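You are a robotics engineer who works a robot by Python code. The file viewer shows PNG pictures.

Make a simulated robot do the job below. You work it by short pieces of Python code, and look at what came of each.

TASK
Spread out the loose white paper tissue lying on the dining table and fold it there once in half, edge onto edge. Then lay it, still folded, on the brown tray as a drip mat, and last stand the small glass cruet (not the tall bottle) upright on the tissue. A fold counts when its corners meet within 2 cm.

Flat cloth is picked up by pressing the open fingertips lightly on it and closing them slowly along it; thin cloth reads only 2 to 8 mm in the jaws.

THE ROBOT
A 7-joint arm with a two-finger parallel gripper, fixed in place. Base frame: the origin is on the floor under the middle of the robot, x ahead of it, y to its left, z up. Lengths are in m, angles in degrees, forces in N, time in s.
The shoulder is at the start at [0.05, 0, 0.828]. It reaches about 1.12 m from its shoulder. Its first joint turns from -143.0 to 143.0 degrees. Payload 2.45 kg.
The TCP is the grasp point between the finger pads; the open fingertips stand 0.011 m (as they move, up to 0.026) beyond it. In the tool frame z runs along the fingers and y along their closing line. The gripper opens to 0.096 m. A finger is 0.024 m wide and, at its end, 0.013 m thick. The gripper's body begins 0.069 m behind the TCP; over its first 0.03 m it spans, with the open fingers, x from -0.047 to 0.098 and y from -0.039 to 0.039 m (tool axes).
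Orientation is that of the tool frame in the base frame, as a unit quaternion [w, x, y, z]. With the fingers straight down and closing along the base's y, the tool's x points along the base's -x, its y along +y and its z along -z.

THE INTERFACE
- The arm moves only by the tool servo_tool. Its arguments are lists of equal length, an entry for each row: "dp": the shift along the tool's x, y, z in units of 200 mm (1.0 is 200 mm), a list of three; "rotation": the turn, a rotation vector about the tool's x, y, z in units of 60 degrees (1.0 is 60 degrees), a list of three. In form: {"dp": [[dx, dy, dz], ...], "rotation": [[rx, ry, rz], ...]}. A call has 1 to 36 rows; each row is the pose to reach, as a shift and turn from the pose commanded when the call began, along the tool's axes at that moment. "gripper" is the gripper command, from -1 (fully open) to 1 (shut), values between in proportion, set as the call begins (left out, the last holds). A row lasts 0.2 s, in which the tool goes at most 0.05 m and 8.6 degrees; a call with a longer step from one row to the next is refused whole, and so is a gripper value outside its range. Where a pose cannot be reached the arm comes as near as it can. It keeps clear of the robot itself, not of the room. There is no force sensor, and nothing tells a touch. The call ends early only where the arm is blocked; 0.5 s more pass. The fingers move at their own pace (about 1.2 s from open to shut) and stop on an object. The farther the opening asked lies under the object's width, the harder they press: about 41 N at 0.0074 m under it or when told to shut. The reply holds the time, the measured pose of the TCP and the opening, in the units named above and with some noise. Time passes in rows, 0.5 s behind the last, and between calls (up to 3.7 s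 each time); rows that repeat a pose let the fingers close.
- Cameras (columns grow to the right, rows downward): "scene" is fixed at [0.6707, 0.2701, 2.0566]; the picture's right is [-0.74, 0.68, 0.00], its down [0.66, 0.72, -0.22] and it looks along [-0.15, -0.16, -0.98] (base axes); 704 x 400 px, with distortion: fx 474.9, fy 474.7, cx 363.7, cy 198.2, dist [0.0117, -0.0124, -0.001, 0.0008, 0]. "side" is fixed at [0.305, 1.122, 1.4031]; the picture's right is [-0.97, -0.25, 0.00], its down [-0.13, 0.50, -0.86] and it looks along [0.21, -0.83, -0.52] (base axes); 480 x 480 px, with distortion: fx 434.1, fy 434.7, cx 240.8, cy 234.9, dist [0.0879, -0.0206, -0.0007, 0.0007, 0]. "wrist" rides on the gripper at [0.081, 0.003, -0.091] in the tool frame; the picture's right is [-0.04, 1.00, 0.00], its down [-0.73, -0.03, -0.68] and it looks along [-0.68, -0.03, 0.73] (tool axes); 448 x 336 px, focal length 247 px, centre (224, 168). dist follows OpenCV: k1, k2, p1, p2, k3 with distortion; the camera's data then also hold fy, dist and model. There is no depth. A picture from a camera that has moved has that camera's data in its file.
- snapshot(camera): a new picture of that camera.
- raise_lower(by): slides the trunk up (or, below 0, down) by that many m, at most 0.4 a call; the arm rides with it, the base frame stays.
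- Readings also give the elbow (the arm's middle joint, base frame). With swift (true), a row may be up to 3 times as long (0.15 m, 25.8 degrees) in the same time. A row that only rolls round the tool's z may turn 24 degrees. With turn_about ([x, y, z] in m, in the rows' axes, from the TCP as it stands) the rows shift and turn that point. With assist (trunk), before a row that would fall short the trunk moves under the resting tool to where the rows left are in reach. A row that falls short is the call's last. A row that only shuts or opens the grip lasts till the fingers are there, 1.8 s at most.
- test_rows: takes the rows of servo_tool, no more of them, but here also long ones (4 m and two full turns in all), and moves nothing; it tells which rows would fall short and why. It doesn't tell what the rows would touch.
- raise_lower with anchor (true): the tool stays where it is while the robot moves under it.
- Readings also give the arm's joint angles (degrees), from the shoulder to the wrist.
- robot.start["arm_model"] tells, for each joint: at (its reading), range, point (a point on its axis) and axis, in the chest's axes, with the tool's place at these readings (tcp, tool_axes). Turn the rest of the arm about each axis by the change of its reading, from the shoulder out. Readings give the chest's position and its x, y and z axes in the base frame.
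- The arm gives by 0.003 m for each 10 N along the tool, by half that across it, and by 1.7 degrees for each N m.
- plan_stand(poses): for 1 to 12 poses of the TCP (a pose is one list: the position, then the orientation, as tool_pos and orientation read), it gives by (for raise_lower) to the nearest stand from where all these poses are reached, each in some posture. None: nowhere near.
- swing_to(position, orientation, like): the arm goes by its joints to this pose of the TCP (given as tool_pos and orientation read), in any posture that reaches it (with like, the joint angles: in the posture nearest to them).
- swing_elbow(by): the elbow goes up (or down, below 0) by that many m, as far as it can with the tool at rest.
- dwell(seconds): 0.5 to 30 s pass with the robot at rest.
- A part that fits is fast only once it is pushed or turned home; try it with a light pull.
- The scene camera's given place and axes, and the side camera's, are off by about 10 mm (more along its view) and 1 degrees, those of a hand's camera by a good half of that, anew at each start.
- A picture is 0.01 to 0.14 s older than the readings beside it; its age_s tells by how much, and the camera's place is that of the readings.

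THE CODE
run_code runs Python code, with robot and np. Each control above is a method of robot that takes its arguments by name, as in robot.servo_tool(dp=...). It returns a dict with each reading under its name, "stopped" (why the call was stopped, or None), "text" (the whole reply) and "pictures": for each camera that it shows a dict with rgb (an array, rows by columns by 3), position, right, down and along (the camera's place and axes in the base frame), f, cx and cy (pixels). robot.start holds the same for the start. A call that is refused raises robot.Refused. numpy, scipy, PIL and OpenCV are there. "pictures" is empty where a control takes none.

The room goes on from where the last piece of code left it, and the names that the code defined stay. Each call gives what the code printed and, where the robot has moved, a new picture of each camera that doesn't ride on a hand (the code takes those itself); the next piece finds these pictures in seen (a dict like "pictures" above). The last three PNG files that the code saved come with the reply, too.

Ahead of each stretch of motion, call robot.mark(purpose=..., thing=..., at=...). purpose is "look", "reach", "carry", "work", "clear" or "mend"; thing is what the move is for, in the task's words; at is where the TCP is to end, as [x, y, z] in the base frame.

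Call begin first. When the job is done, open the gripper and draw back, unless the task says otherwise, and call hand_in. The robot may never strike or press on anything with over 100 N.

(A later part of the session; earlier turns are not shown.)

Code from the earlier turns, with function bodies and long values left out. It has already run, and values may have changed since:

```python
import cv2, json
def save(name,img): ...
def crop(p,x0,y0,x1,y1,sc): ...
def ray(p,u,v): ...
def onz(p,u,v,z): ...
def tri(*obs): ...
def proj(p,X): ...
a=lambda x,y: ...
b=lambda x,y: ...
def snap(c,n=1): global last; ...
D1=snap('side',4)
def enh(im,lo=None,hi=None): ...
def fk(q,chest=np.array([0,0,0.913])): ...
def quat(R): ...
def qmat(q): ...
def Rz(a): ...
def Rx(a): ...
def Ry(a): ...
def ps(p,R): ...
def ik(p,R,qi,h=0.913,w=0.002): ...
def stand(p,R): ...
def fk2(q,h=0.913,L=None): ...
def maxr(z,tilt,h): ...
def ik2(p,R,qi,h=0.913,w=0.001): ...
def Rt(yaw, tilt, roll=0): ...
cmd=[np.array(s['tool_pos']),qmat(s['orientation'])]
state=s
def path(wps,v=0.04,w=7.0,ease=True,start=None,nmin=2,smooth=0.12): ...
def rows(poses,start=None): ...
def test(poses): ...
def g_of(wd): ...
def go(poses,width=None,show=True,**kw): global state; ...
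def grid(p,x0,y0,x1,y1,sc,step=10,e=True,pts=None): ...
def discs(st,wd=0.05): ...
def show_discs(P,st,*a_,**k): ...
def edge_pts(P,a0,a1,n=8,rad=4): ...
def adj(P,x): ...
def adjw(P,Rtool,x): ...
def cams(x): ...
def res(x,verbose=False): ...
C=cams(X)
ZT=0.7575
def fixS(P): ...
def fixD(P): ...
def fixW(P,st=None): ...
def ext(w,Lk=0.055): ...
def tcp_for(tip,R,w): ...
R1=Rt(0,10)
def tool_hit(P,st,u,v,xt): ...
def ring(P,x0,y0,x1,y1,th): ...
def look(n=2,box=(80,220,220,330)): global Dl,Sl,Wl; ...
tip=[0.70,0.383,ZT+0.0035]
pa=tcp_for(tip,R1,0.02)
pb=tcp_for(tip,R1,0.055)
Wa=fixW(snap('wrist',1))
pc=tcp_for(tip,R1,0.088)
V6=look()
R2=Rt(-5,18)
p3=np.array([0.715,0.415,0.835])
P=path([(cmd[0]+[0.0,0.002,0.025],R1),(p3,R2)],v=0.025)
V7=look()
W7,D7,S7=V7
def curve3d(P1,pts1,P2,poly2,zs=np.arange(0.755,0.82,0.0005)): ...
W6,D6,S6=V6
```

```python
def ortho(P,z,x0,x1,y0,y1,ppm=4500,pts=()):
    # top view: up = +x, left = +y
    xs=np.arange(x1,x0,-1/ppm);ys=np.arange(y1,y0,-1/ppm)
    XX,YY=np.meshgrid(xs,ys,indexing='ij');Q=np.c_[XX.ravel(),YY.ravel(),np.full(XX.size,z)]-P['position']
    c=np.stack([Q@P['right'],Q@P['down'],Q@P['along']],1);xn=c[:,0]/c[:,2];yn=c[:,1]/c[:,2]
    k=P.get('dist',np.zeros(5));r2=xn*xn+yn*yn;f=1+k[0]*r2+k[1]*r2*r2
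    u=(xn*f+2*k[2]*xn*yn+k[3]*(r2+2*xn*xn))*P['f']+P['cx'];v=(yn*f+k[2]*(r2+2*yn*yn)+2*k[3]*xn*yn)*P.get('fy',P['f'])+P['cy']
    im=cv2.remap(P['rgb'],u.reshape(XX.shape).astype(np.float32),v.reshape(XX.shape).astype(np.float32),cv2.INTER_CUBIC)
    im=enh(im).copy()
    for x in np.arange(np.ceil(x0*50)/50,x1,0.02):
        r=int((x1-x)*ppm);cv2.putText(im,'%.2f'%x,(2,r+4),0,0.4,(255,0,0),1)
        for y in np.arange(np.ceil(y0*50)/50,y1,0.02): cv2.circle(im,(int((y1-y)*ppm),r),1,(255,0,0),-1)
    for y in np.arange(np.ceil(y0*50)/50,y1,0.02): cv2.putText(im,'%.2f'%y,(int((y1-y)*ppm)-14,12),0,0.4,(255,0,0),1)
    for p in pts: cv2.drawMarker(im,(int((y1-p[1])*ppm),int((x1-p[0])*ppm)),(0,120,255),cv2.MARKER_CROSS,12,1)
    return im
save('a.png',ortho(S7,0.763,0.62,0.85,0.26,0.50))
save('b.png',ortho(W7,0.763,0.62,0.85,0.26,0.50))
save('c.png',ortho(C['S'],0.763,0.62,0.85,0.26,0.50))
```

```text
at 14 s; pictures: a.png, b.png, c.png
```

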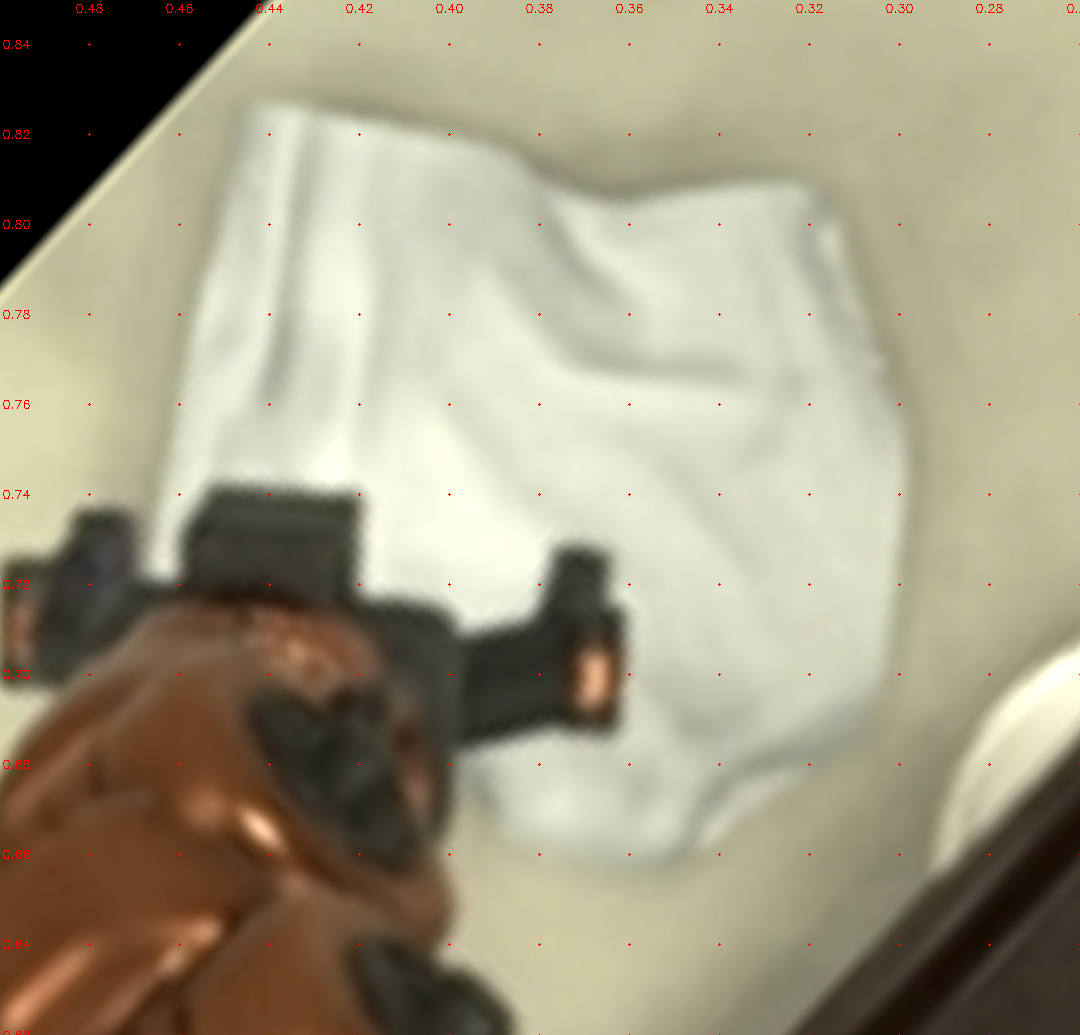

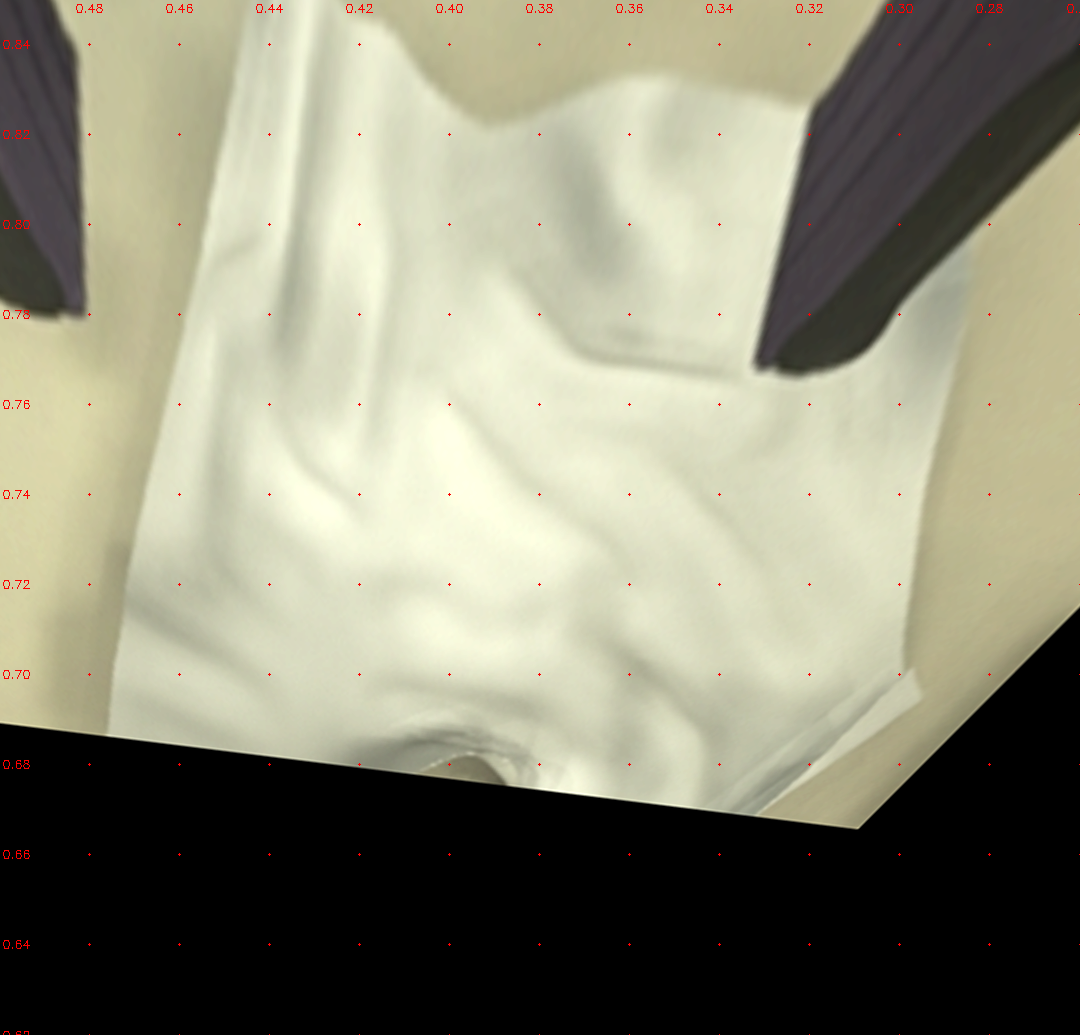

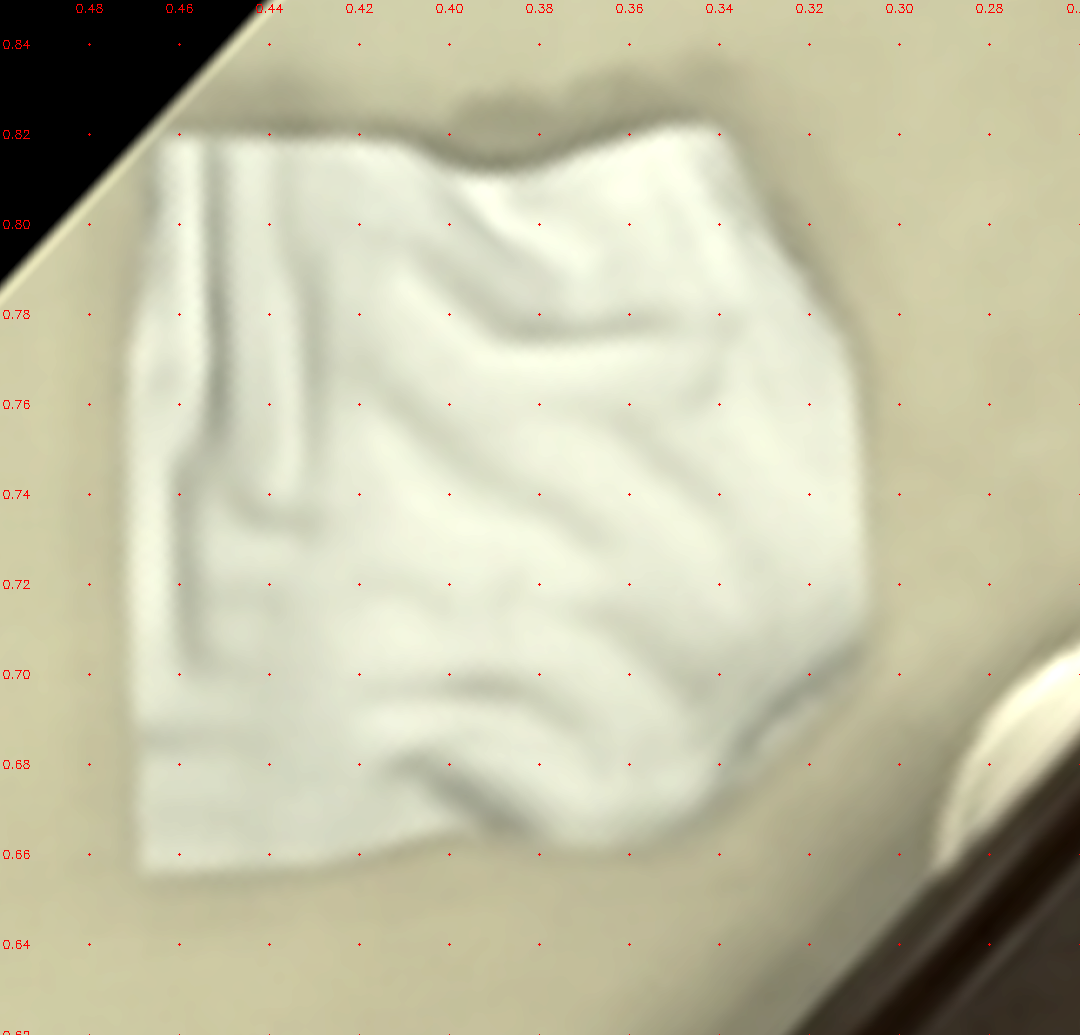

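```python
R3=Rt(90,7)
tip=[0.723,0.323,ZT+0.003]
pA=tcp_for(tip,R3,0.006)
P=path([(pA+[0,0.004,0.04],Rt(84,8)),(pA+[0,0,0.012],R3)],v=0.025,w=8.3)+path([(pA,R3)],v=0.007,start=(pA+[0,0,0.012],R3),ease=False)
print(len(P),test(P))
robot.mark(purpose='work',thing='spread out the right corners of the white paper tissue',at=tcp_for(tip,R3,0.094).tolist())
go(P,width=0.006)
V8=look();st8=state
```

```text
16 every row is in reach
t 17.6 pos [0.7234, 0.322, 0.7877] err mm [0.4 2.1 0.4] deg [-0.1  0.1 -0.2] w 0.0064 q [-8.7, 28.8, -9.6, -1.8, 7.3, 32.4, -60.8] chest 0.9179 stopped None
at 18 s; pictures: scene, side, a.png, b.png
```

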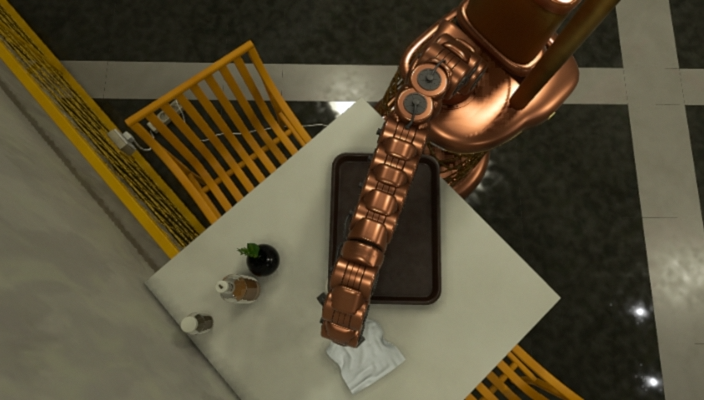

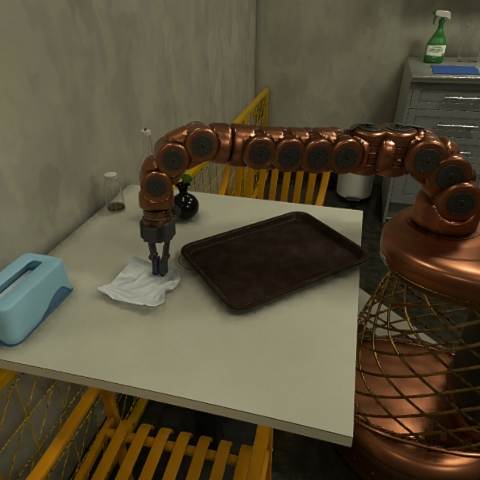

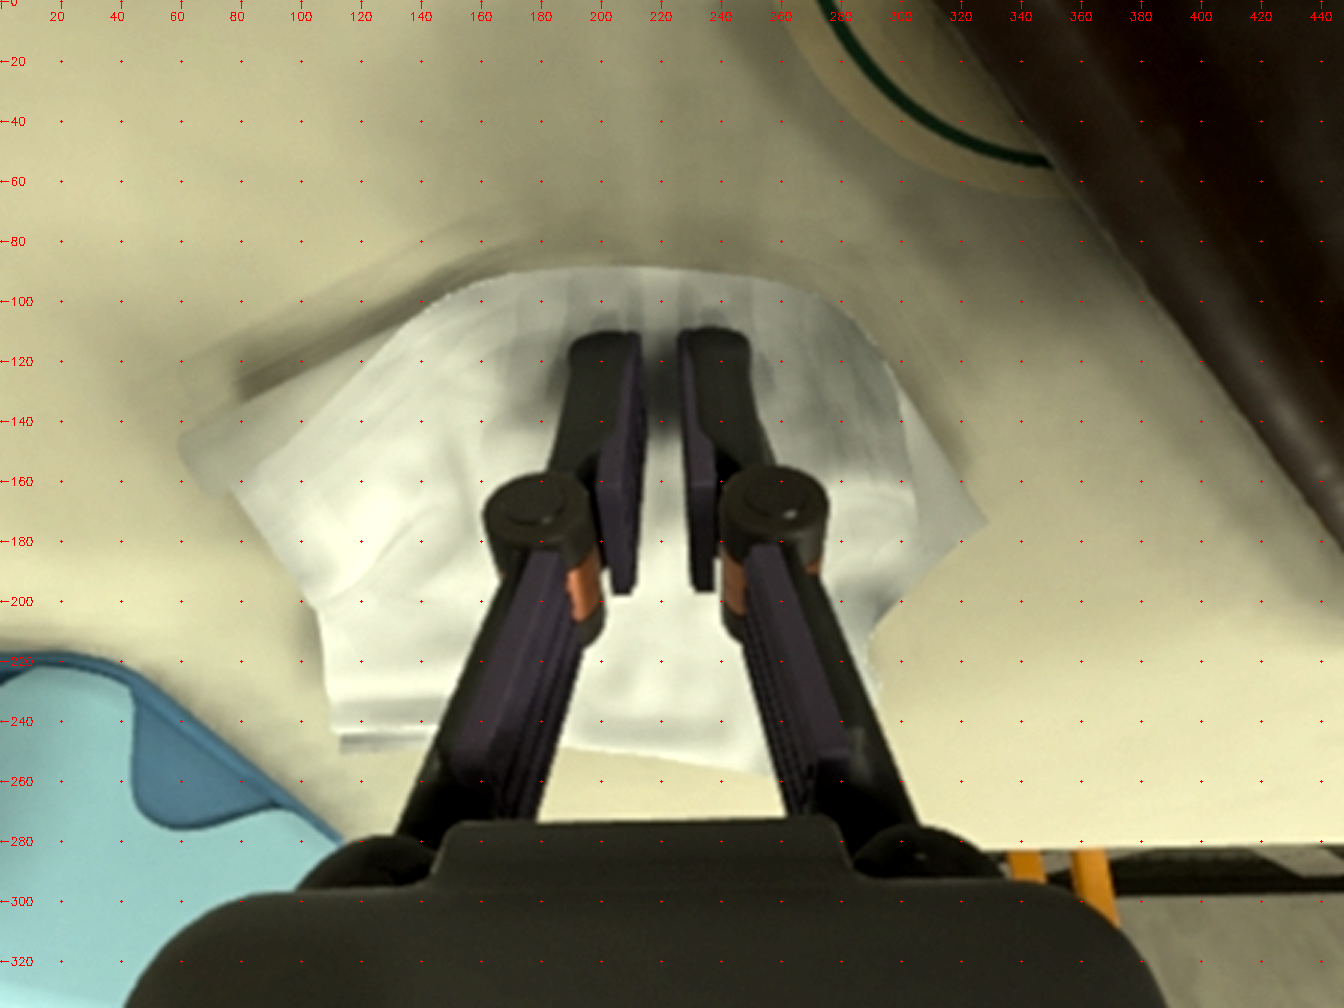

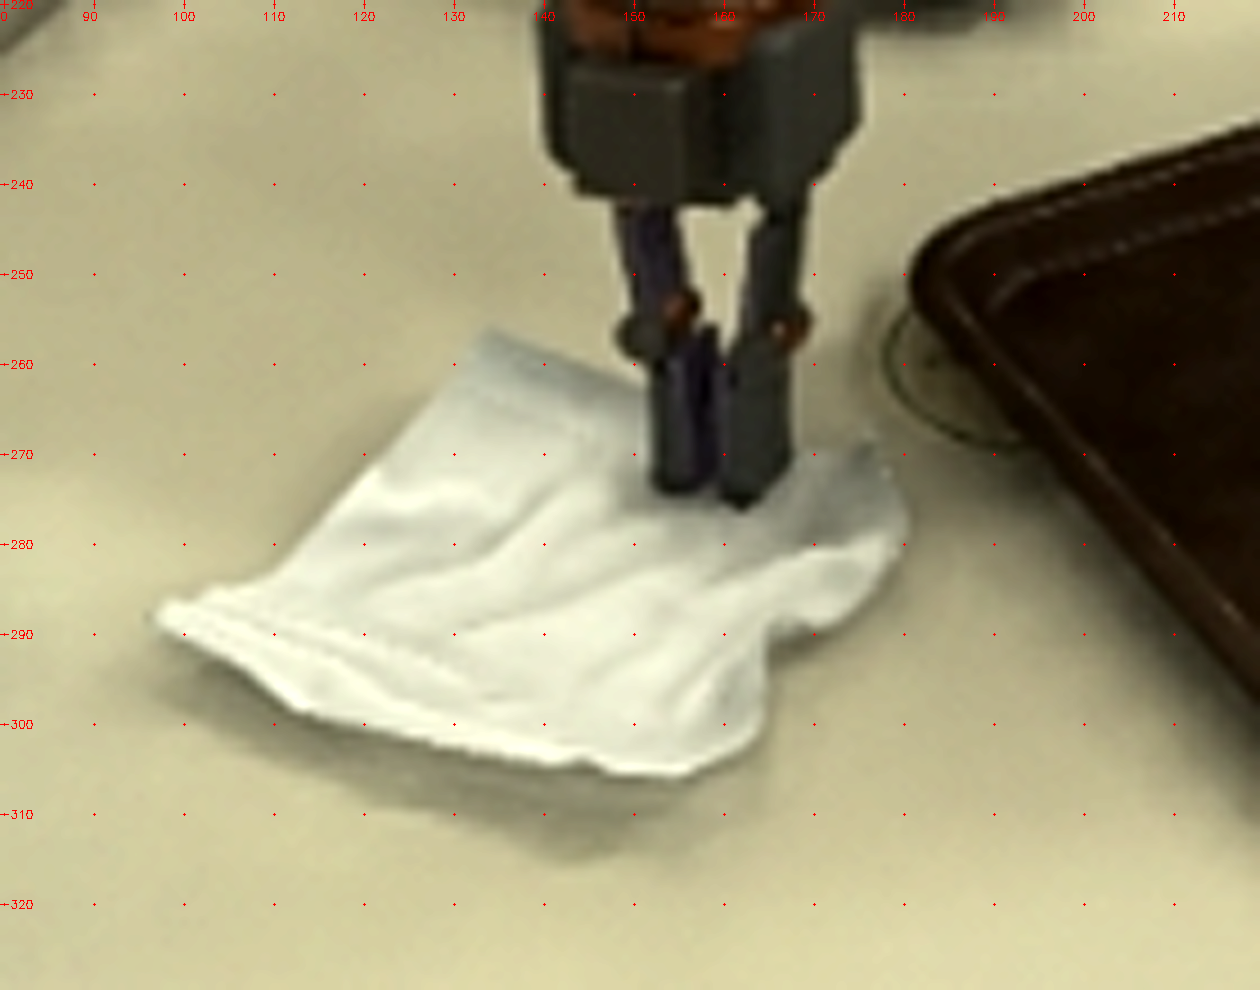

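```python
tip=[0.723,0.321,ZT+0.002]
pa=tcp_for(tip,R3,0.02);pb=tcp_for(tip,R3,0.06);pc=tcp_for(tip,R3,0.095)
go([(pa,R3),(pa,R3),(pb,R3)],width=0.06)
Wa=fixW(snap('wrist',1))
go([(pb*0.85+pc*0.15,R3),(pb*0.45+pc*0.55,R3),(pc,R3)],width=0.095)
V9=look();st9=state
save('c.png',grid(Wa,0,0,448,336,2,step=20))
```

```text
t 18.8 pos [0.7232, 0.3208, 0.7837] err mm [0.2 2.5 0.6] deg [-0.3 -0.1 -0.3] w 0.0597 q [-8.3, 28.6, -9.8, -1.3, 7.4, 32.0, -60.9] chest 0.9176 stopped None
t 20.2 pos [0.7231, 0.3202, 0.7729] err mm [0.1 0.6 0.6] deg [-0.4  0.  -0.3] w 0.0954 q [-8.2, 28.8, -10.0, -1.1, 7.1, 31.5, -61.0] chest 0.9178 stopped None
at 21 s; pictures: scene, side, a.png, b.png, c.png
```

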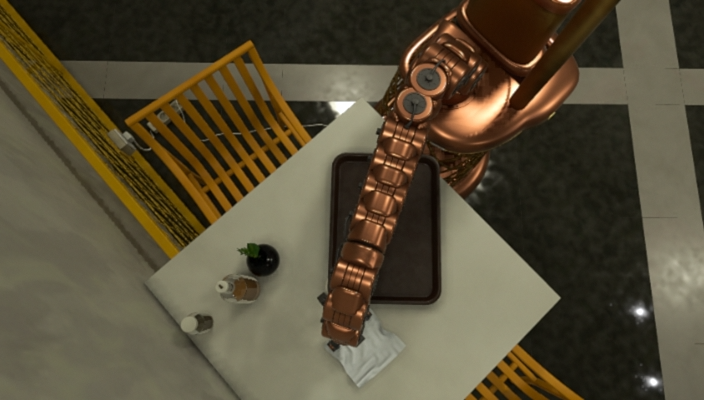

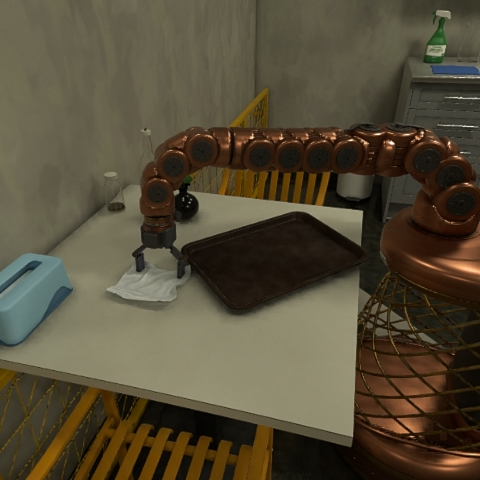

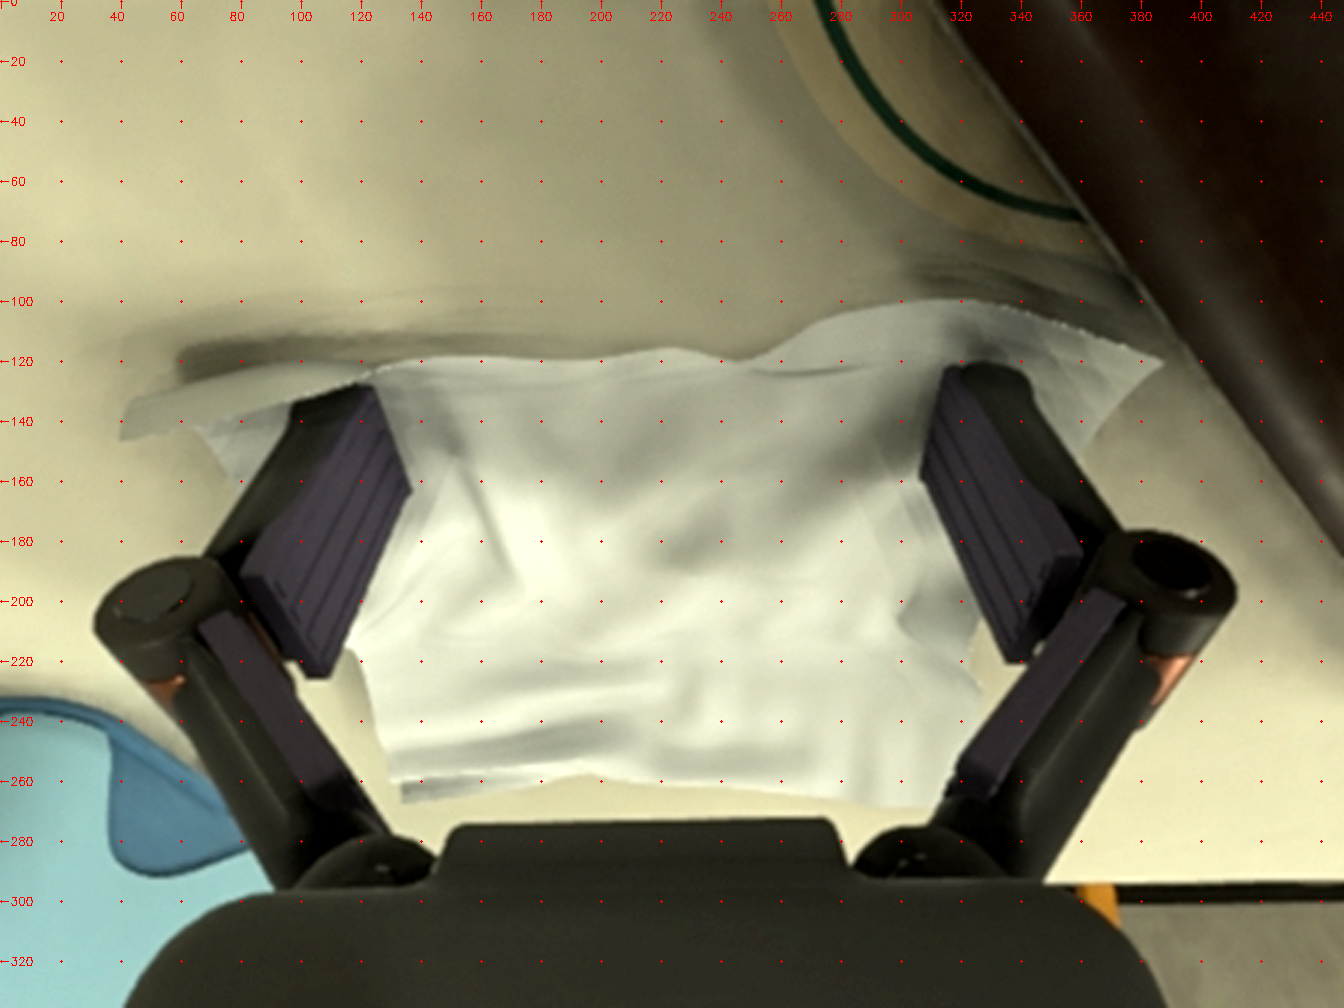

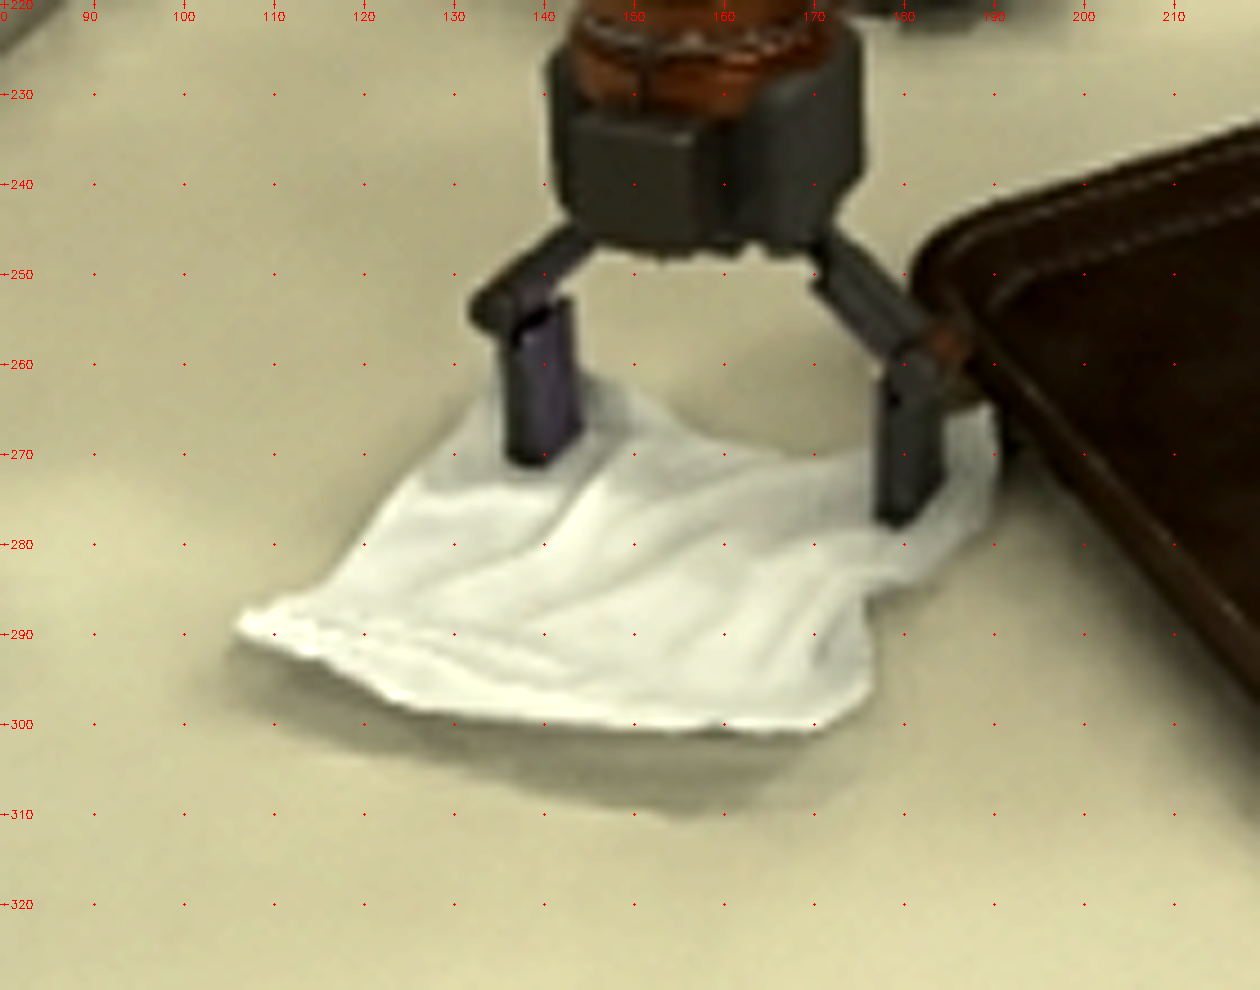

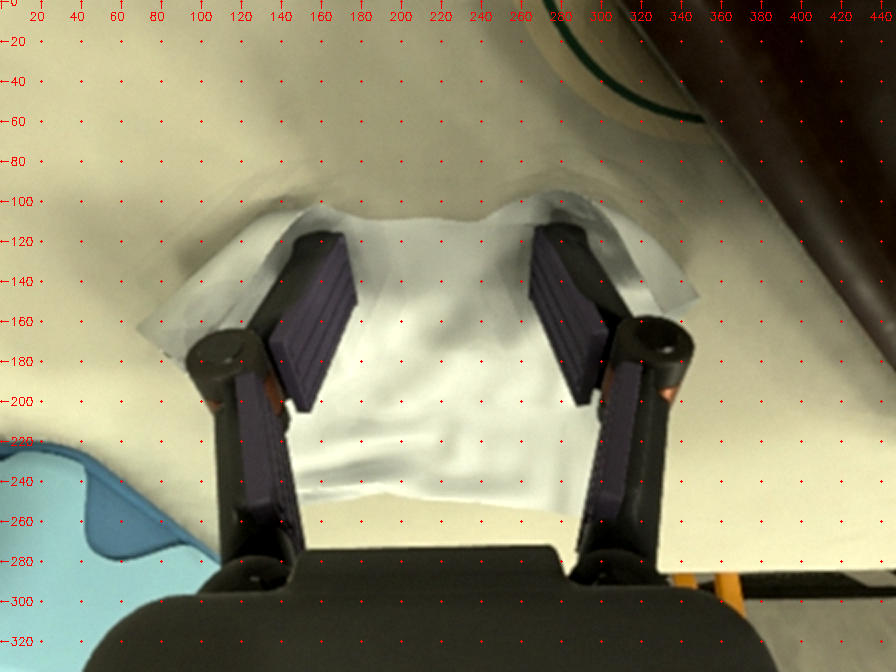

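```python
p4=np.array([0.72,0.335,0.825])
P=path([(cmd[0]+[0,0,0.025],R3),(p4,Rt(78,7))],v=0.025,w=8)
robot.mark(purpose='reach',thing='left edge of the white paper tissue',at=[0.73,0.45,0.79])
go(P)
V10=look();st10=state
save('c.png',ortho(Sl,0.765,0.61,0.85,0.26,0.50))
```

```text
t 22.0 pos [0.7192, 0.3354, 0.8249] err mm [-0.8  0.4 -0.1] deg [ 0.  -0.1 -0.2] w 0.0944 q [-12.7, 27.7, -7.7, -1.8, 7.3, 33.1, -48.2] chest 0.9177 stopped None
at 23 s; pictures: scene, side, a.png, b.png, c.png
```

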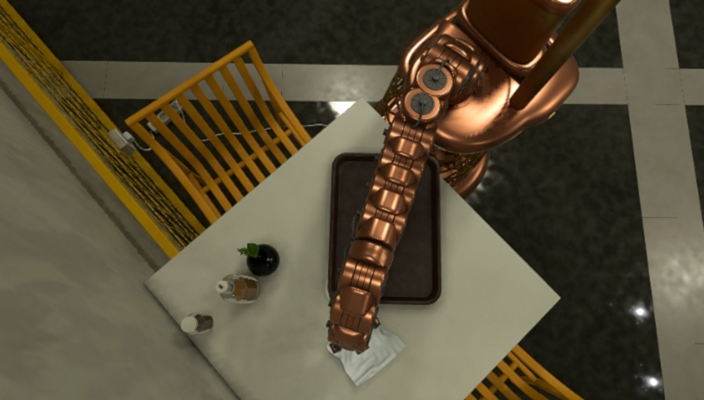

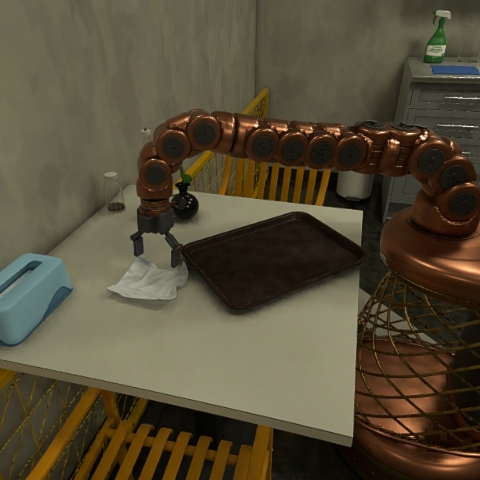

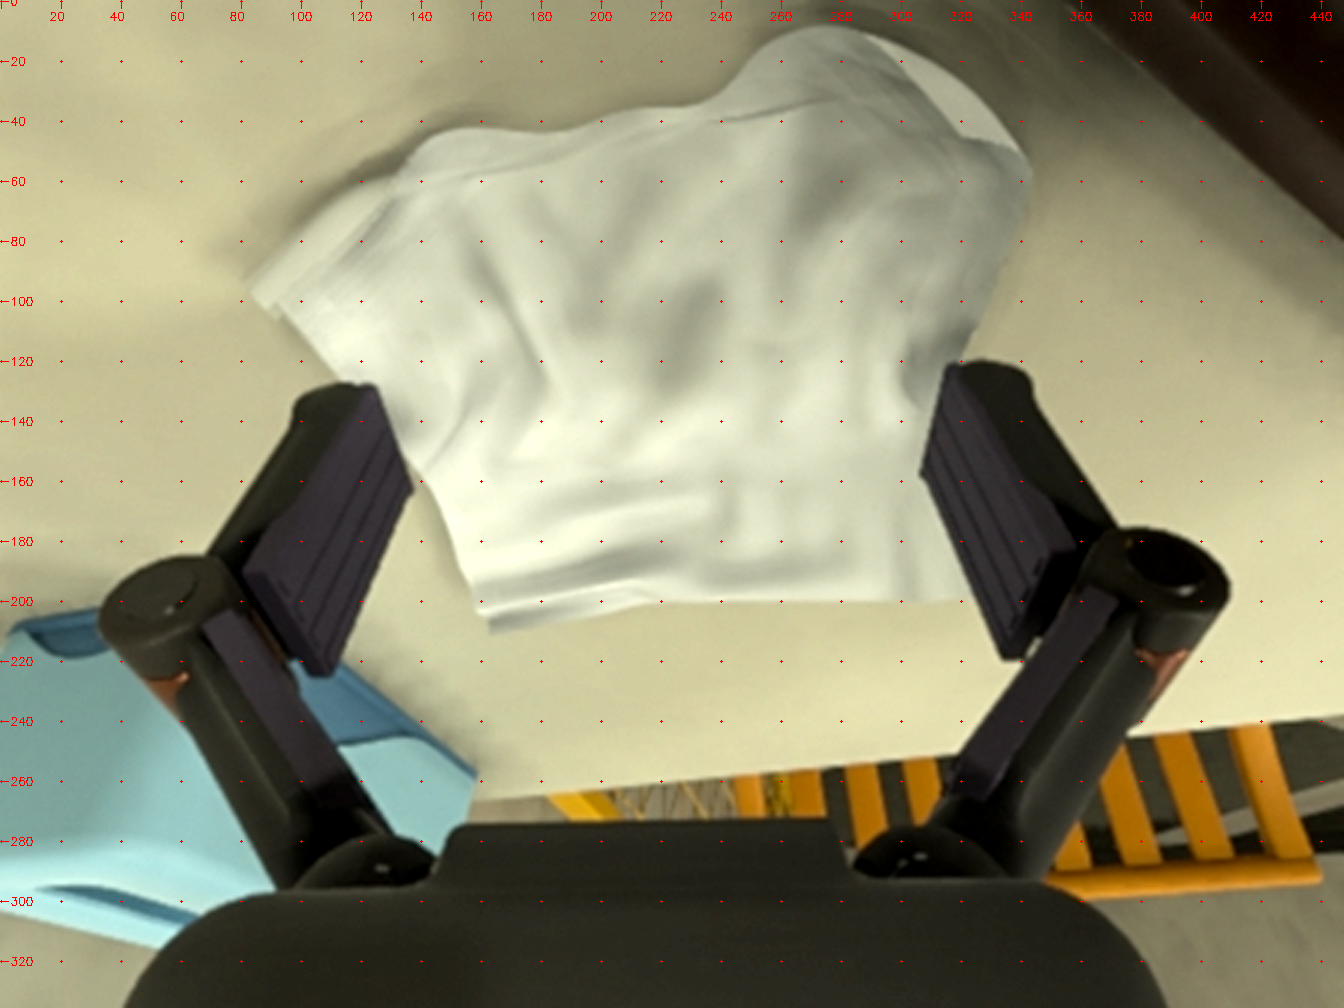

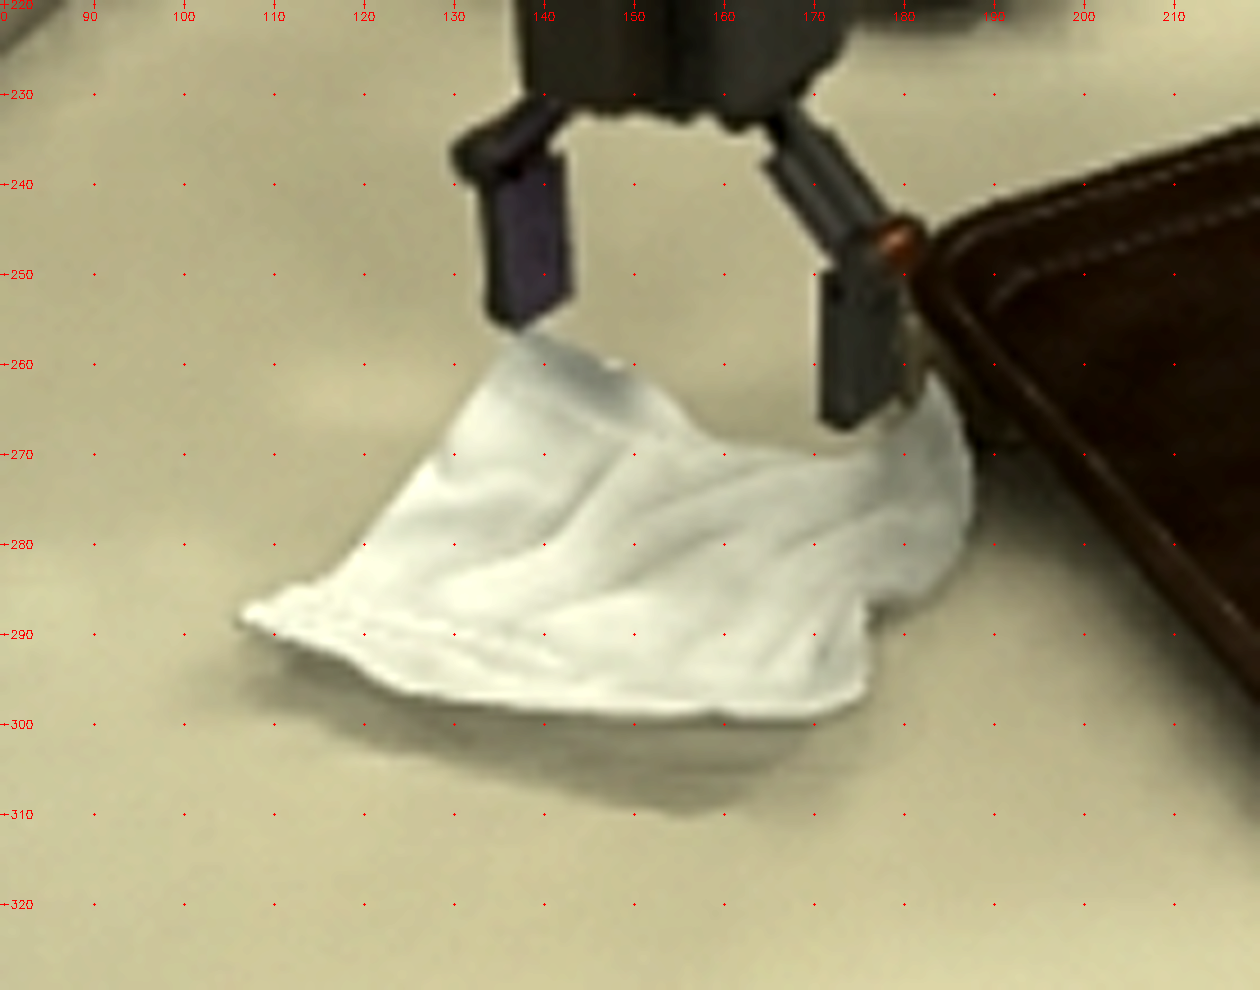

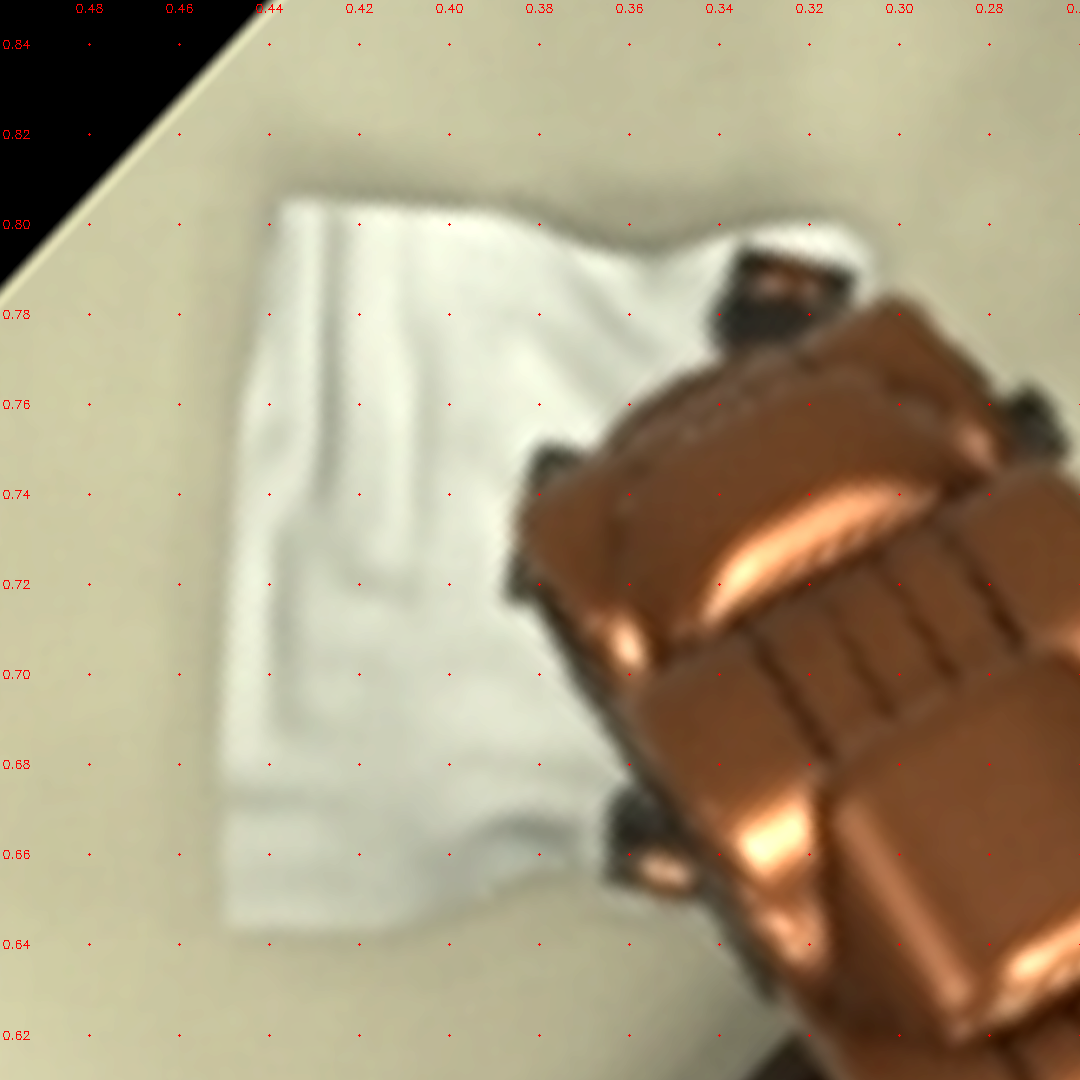

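```python
W10,D10,S10=V10
cA=tri((W10,163,211),(D10,106,288));cD=tri((W10,91,105.5),(D10,137,256.3));cC=tri((W10,320,44.5),(D10,182.5,260.5))
print('A',cA,'\nC',cC,'\nD',cD)
print('B',onz(S10,*proj(S10,[0.6435,0.4495,0.765])[0],0.789))
curve3d(W10,[(163,211),(190,205),(215,201),(250,200),(290,200),(320,199.5)],D10,[(106,288.5),(115,292),(124,296.5),(140,298.7),(158,299.2),(170,299.5)]) 
for uv in [(106,288.5),(124,296.5),(140,298.7),(158,299.2),(170,299.5)]:
    print(uv,[onz(D10,*uv,z).round(4) for z in (0.775,0.78,0.785,0.79)])
save('a.png',grid(W10,60,0,360,220,4,step=10))
```

```text
A (array([0.8038, 0.4373, 0.7842]), [0.0006755238010996971, 0.0006755238010997176]) 
C (array([0.668 , 0.3062, 0.7957]), [0.0009760842688269654, 0.0009760842688269165]) 
D (array([0.7887, 0.3112, 0.7911]), [3.444339965094278e-05, 3.4443399650986426e-05])
B [0.644  0.4465 0.789 ]
(163, 211) [0.8045 0.4375 0.7845] 0.95
(190, 205) [0.7787 0.4414 0.7795] 0.15
(215, 201) [0.755  0.4466 0.7755] 0.23
(250, 200) [0.7208 0.4481 0.779 ] 0.06
(290, 200) [0.6845 0.4488 0.7845] 0.16
(320, 199.5) [0.6592 0.4481 0.7885] 0.06
(106, 288.5) [array([0.8095, 0.4291, 0.775 ]), array([0.8054, 0.4347, 0.78  ]), array([0.8014, 0.4403, 0.785 ]), array([0.7973, 0.4458, 0.79  ])]
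(124, 296.5) [array([0.7557, 0.4453, 0.775 ]), array([0.7521, 0.4508, 0.78  ]), array([0.7485, 0.4562, 0.785 ]), array([0.7448, 0.4617, 0.79  ])]
(140, 298.7) [array([0.7176, 0.4437, 0.775 ]), array([0.7143, 0.4491, 0.78  ]), array([0.7109, 0.4546, 0.785 ]), array([0.7076, 0.46  , 0.79  ])]
(158, 299.2) [array([0.678 , 0.4354, 0.775 ]), array([0.675 , 0.4409, 0.78  ]), array([0.672 , 0.4465, 0.785 ]), array([0.669, 0.452, 0.79 ])]
(170, 299.5) [array([0.6517, 0.4298, 0.775 ]), array([0.6489, 0.4354, 0.78  ]), array([0.6461, 0.4409, 0.785 ]), array([0.6433, 0.4465, 0.79  ])]
at 23 s; pictures: a.png
```

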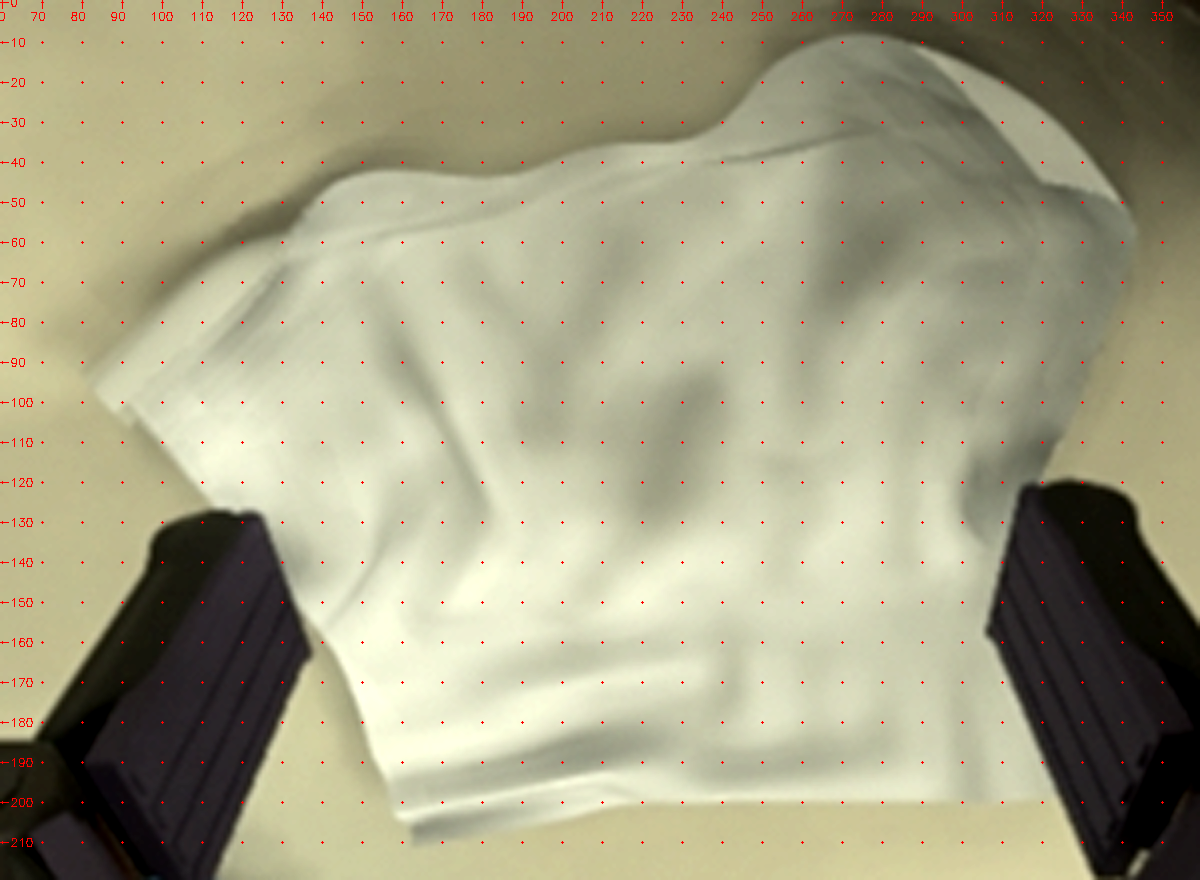

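```python
W8,D8,S8=V8;W9,D9,S9=V9
save('a.png',ortho(W10,0.763,0.61,0.85,0.26,0.50))
save('b.png',ortho(W9,0.763,0.61,0.85,0.26,0.50))
ims=[enh(crop(P,88,248,198,318,6)) for P in (D1,D8,D9,D10)]
save('c.png',np.vstack([np.hstack(ims[:2]),np.hstack(ims[2:])]))
print('pressed C',tri((W9,388,120),(D9,189,264.5)),' D',onz(W9,39,147,0.785))
print('before C',tri((W8,306,163),(D8,176,267.5)),tri((W8,329,173),(D8,176,267.5)),' D',tri((W8,76,163),(D8,133.5,256)))
```

```text
pressed C (array([0.6563, 0.2954, 0.7788]), [0.0009899412224776423, 0.0009899412224774271])  D [0.7949 0.2982 0.785 ]
before C (array([0.6794, 0.3278, 0.7873]), [0.0012904846846250443, 0.0012904846846251475]) (array([0.6724, 0.3323, 0.7922]), [0.0031518521354350804, 0.003151852135435327])  D (array([0.7938, 0.3169, 0.7936]), [0.001445060725608995, 0.001445060725608756])
at 23 s; pictures: a.png, b.png, c.png
```

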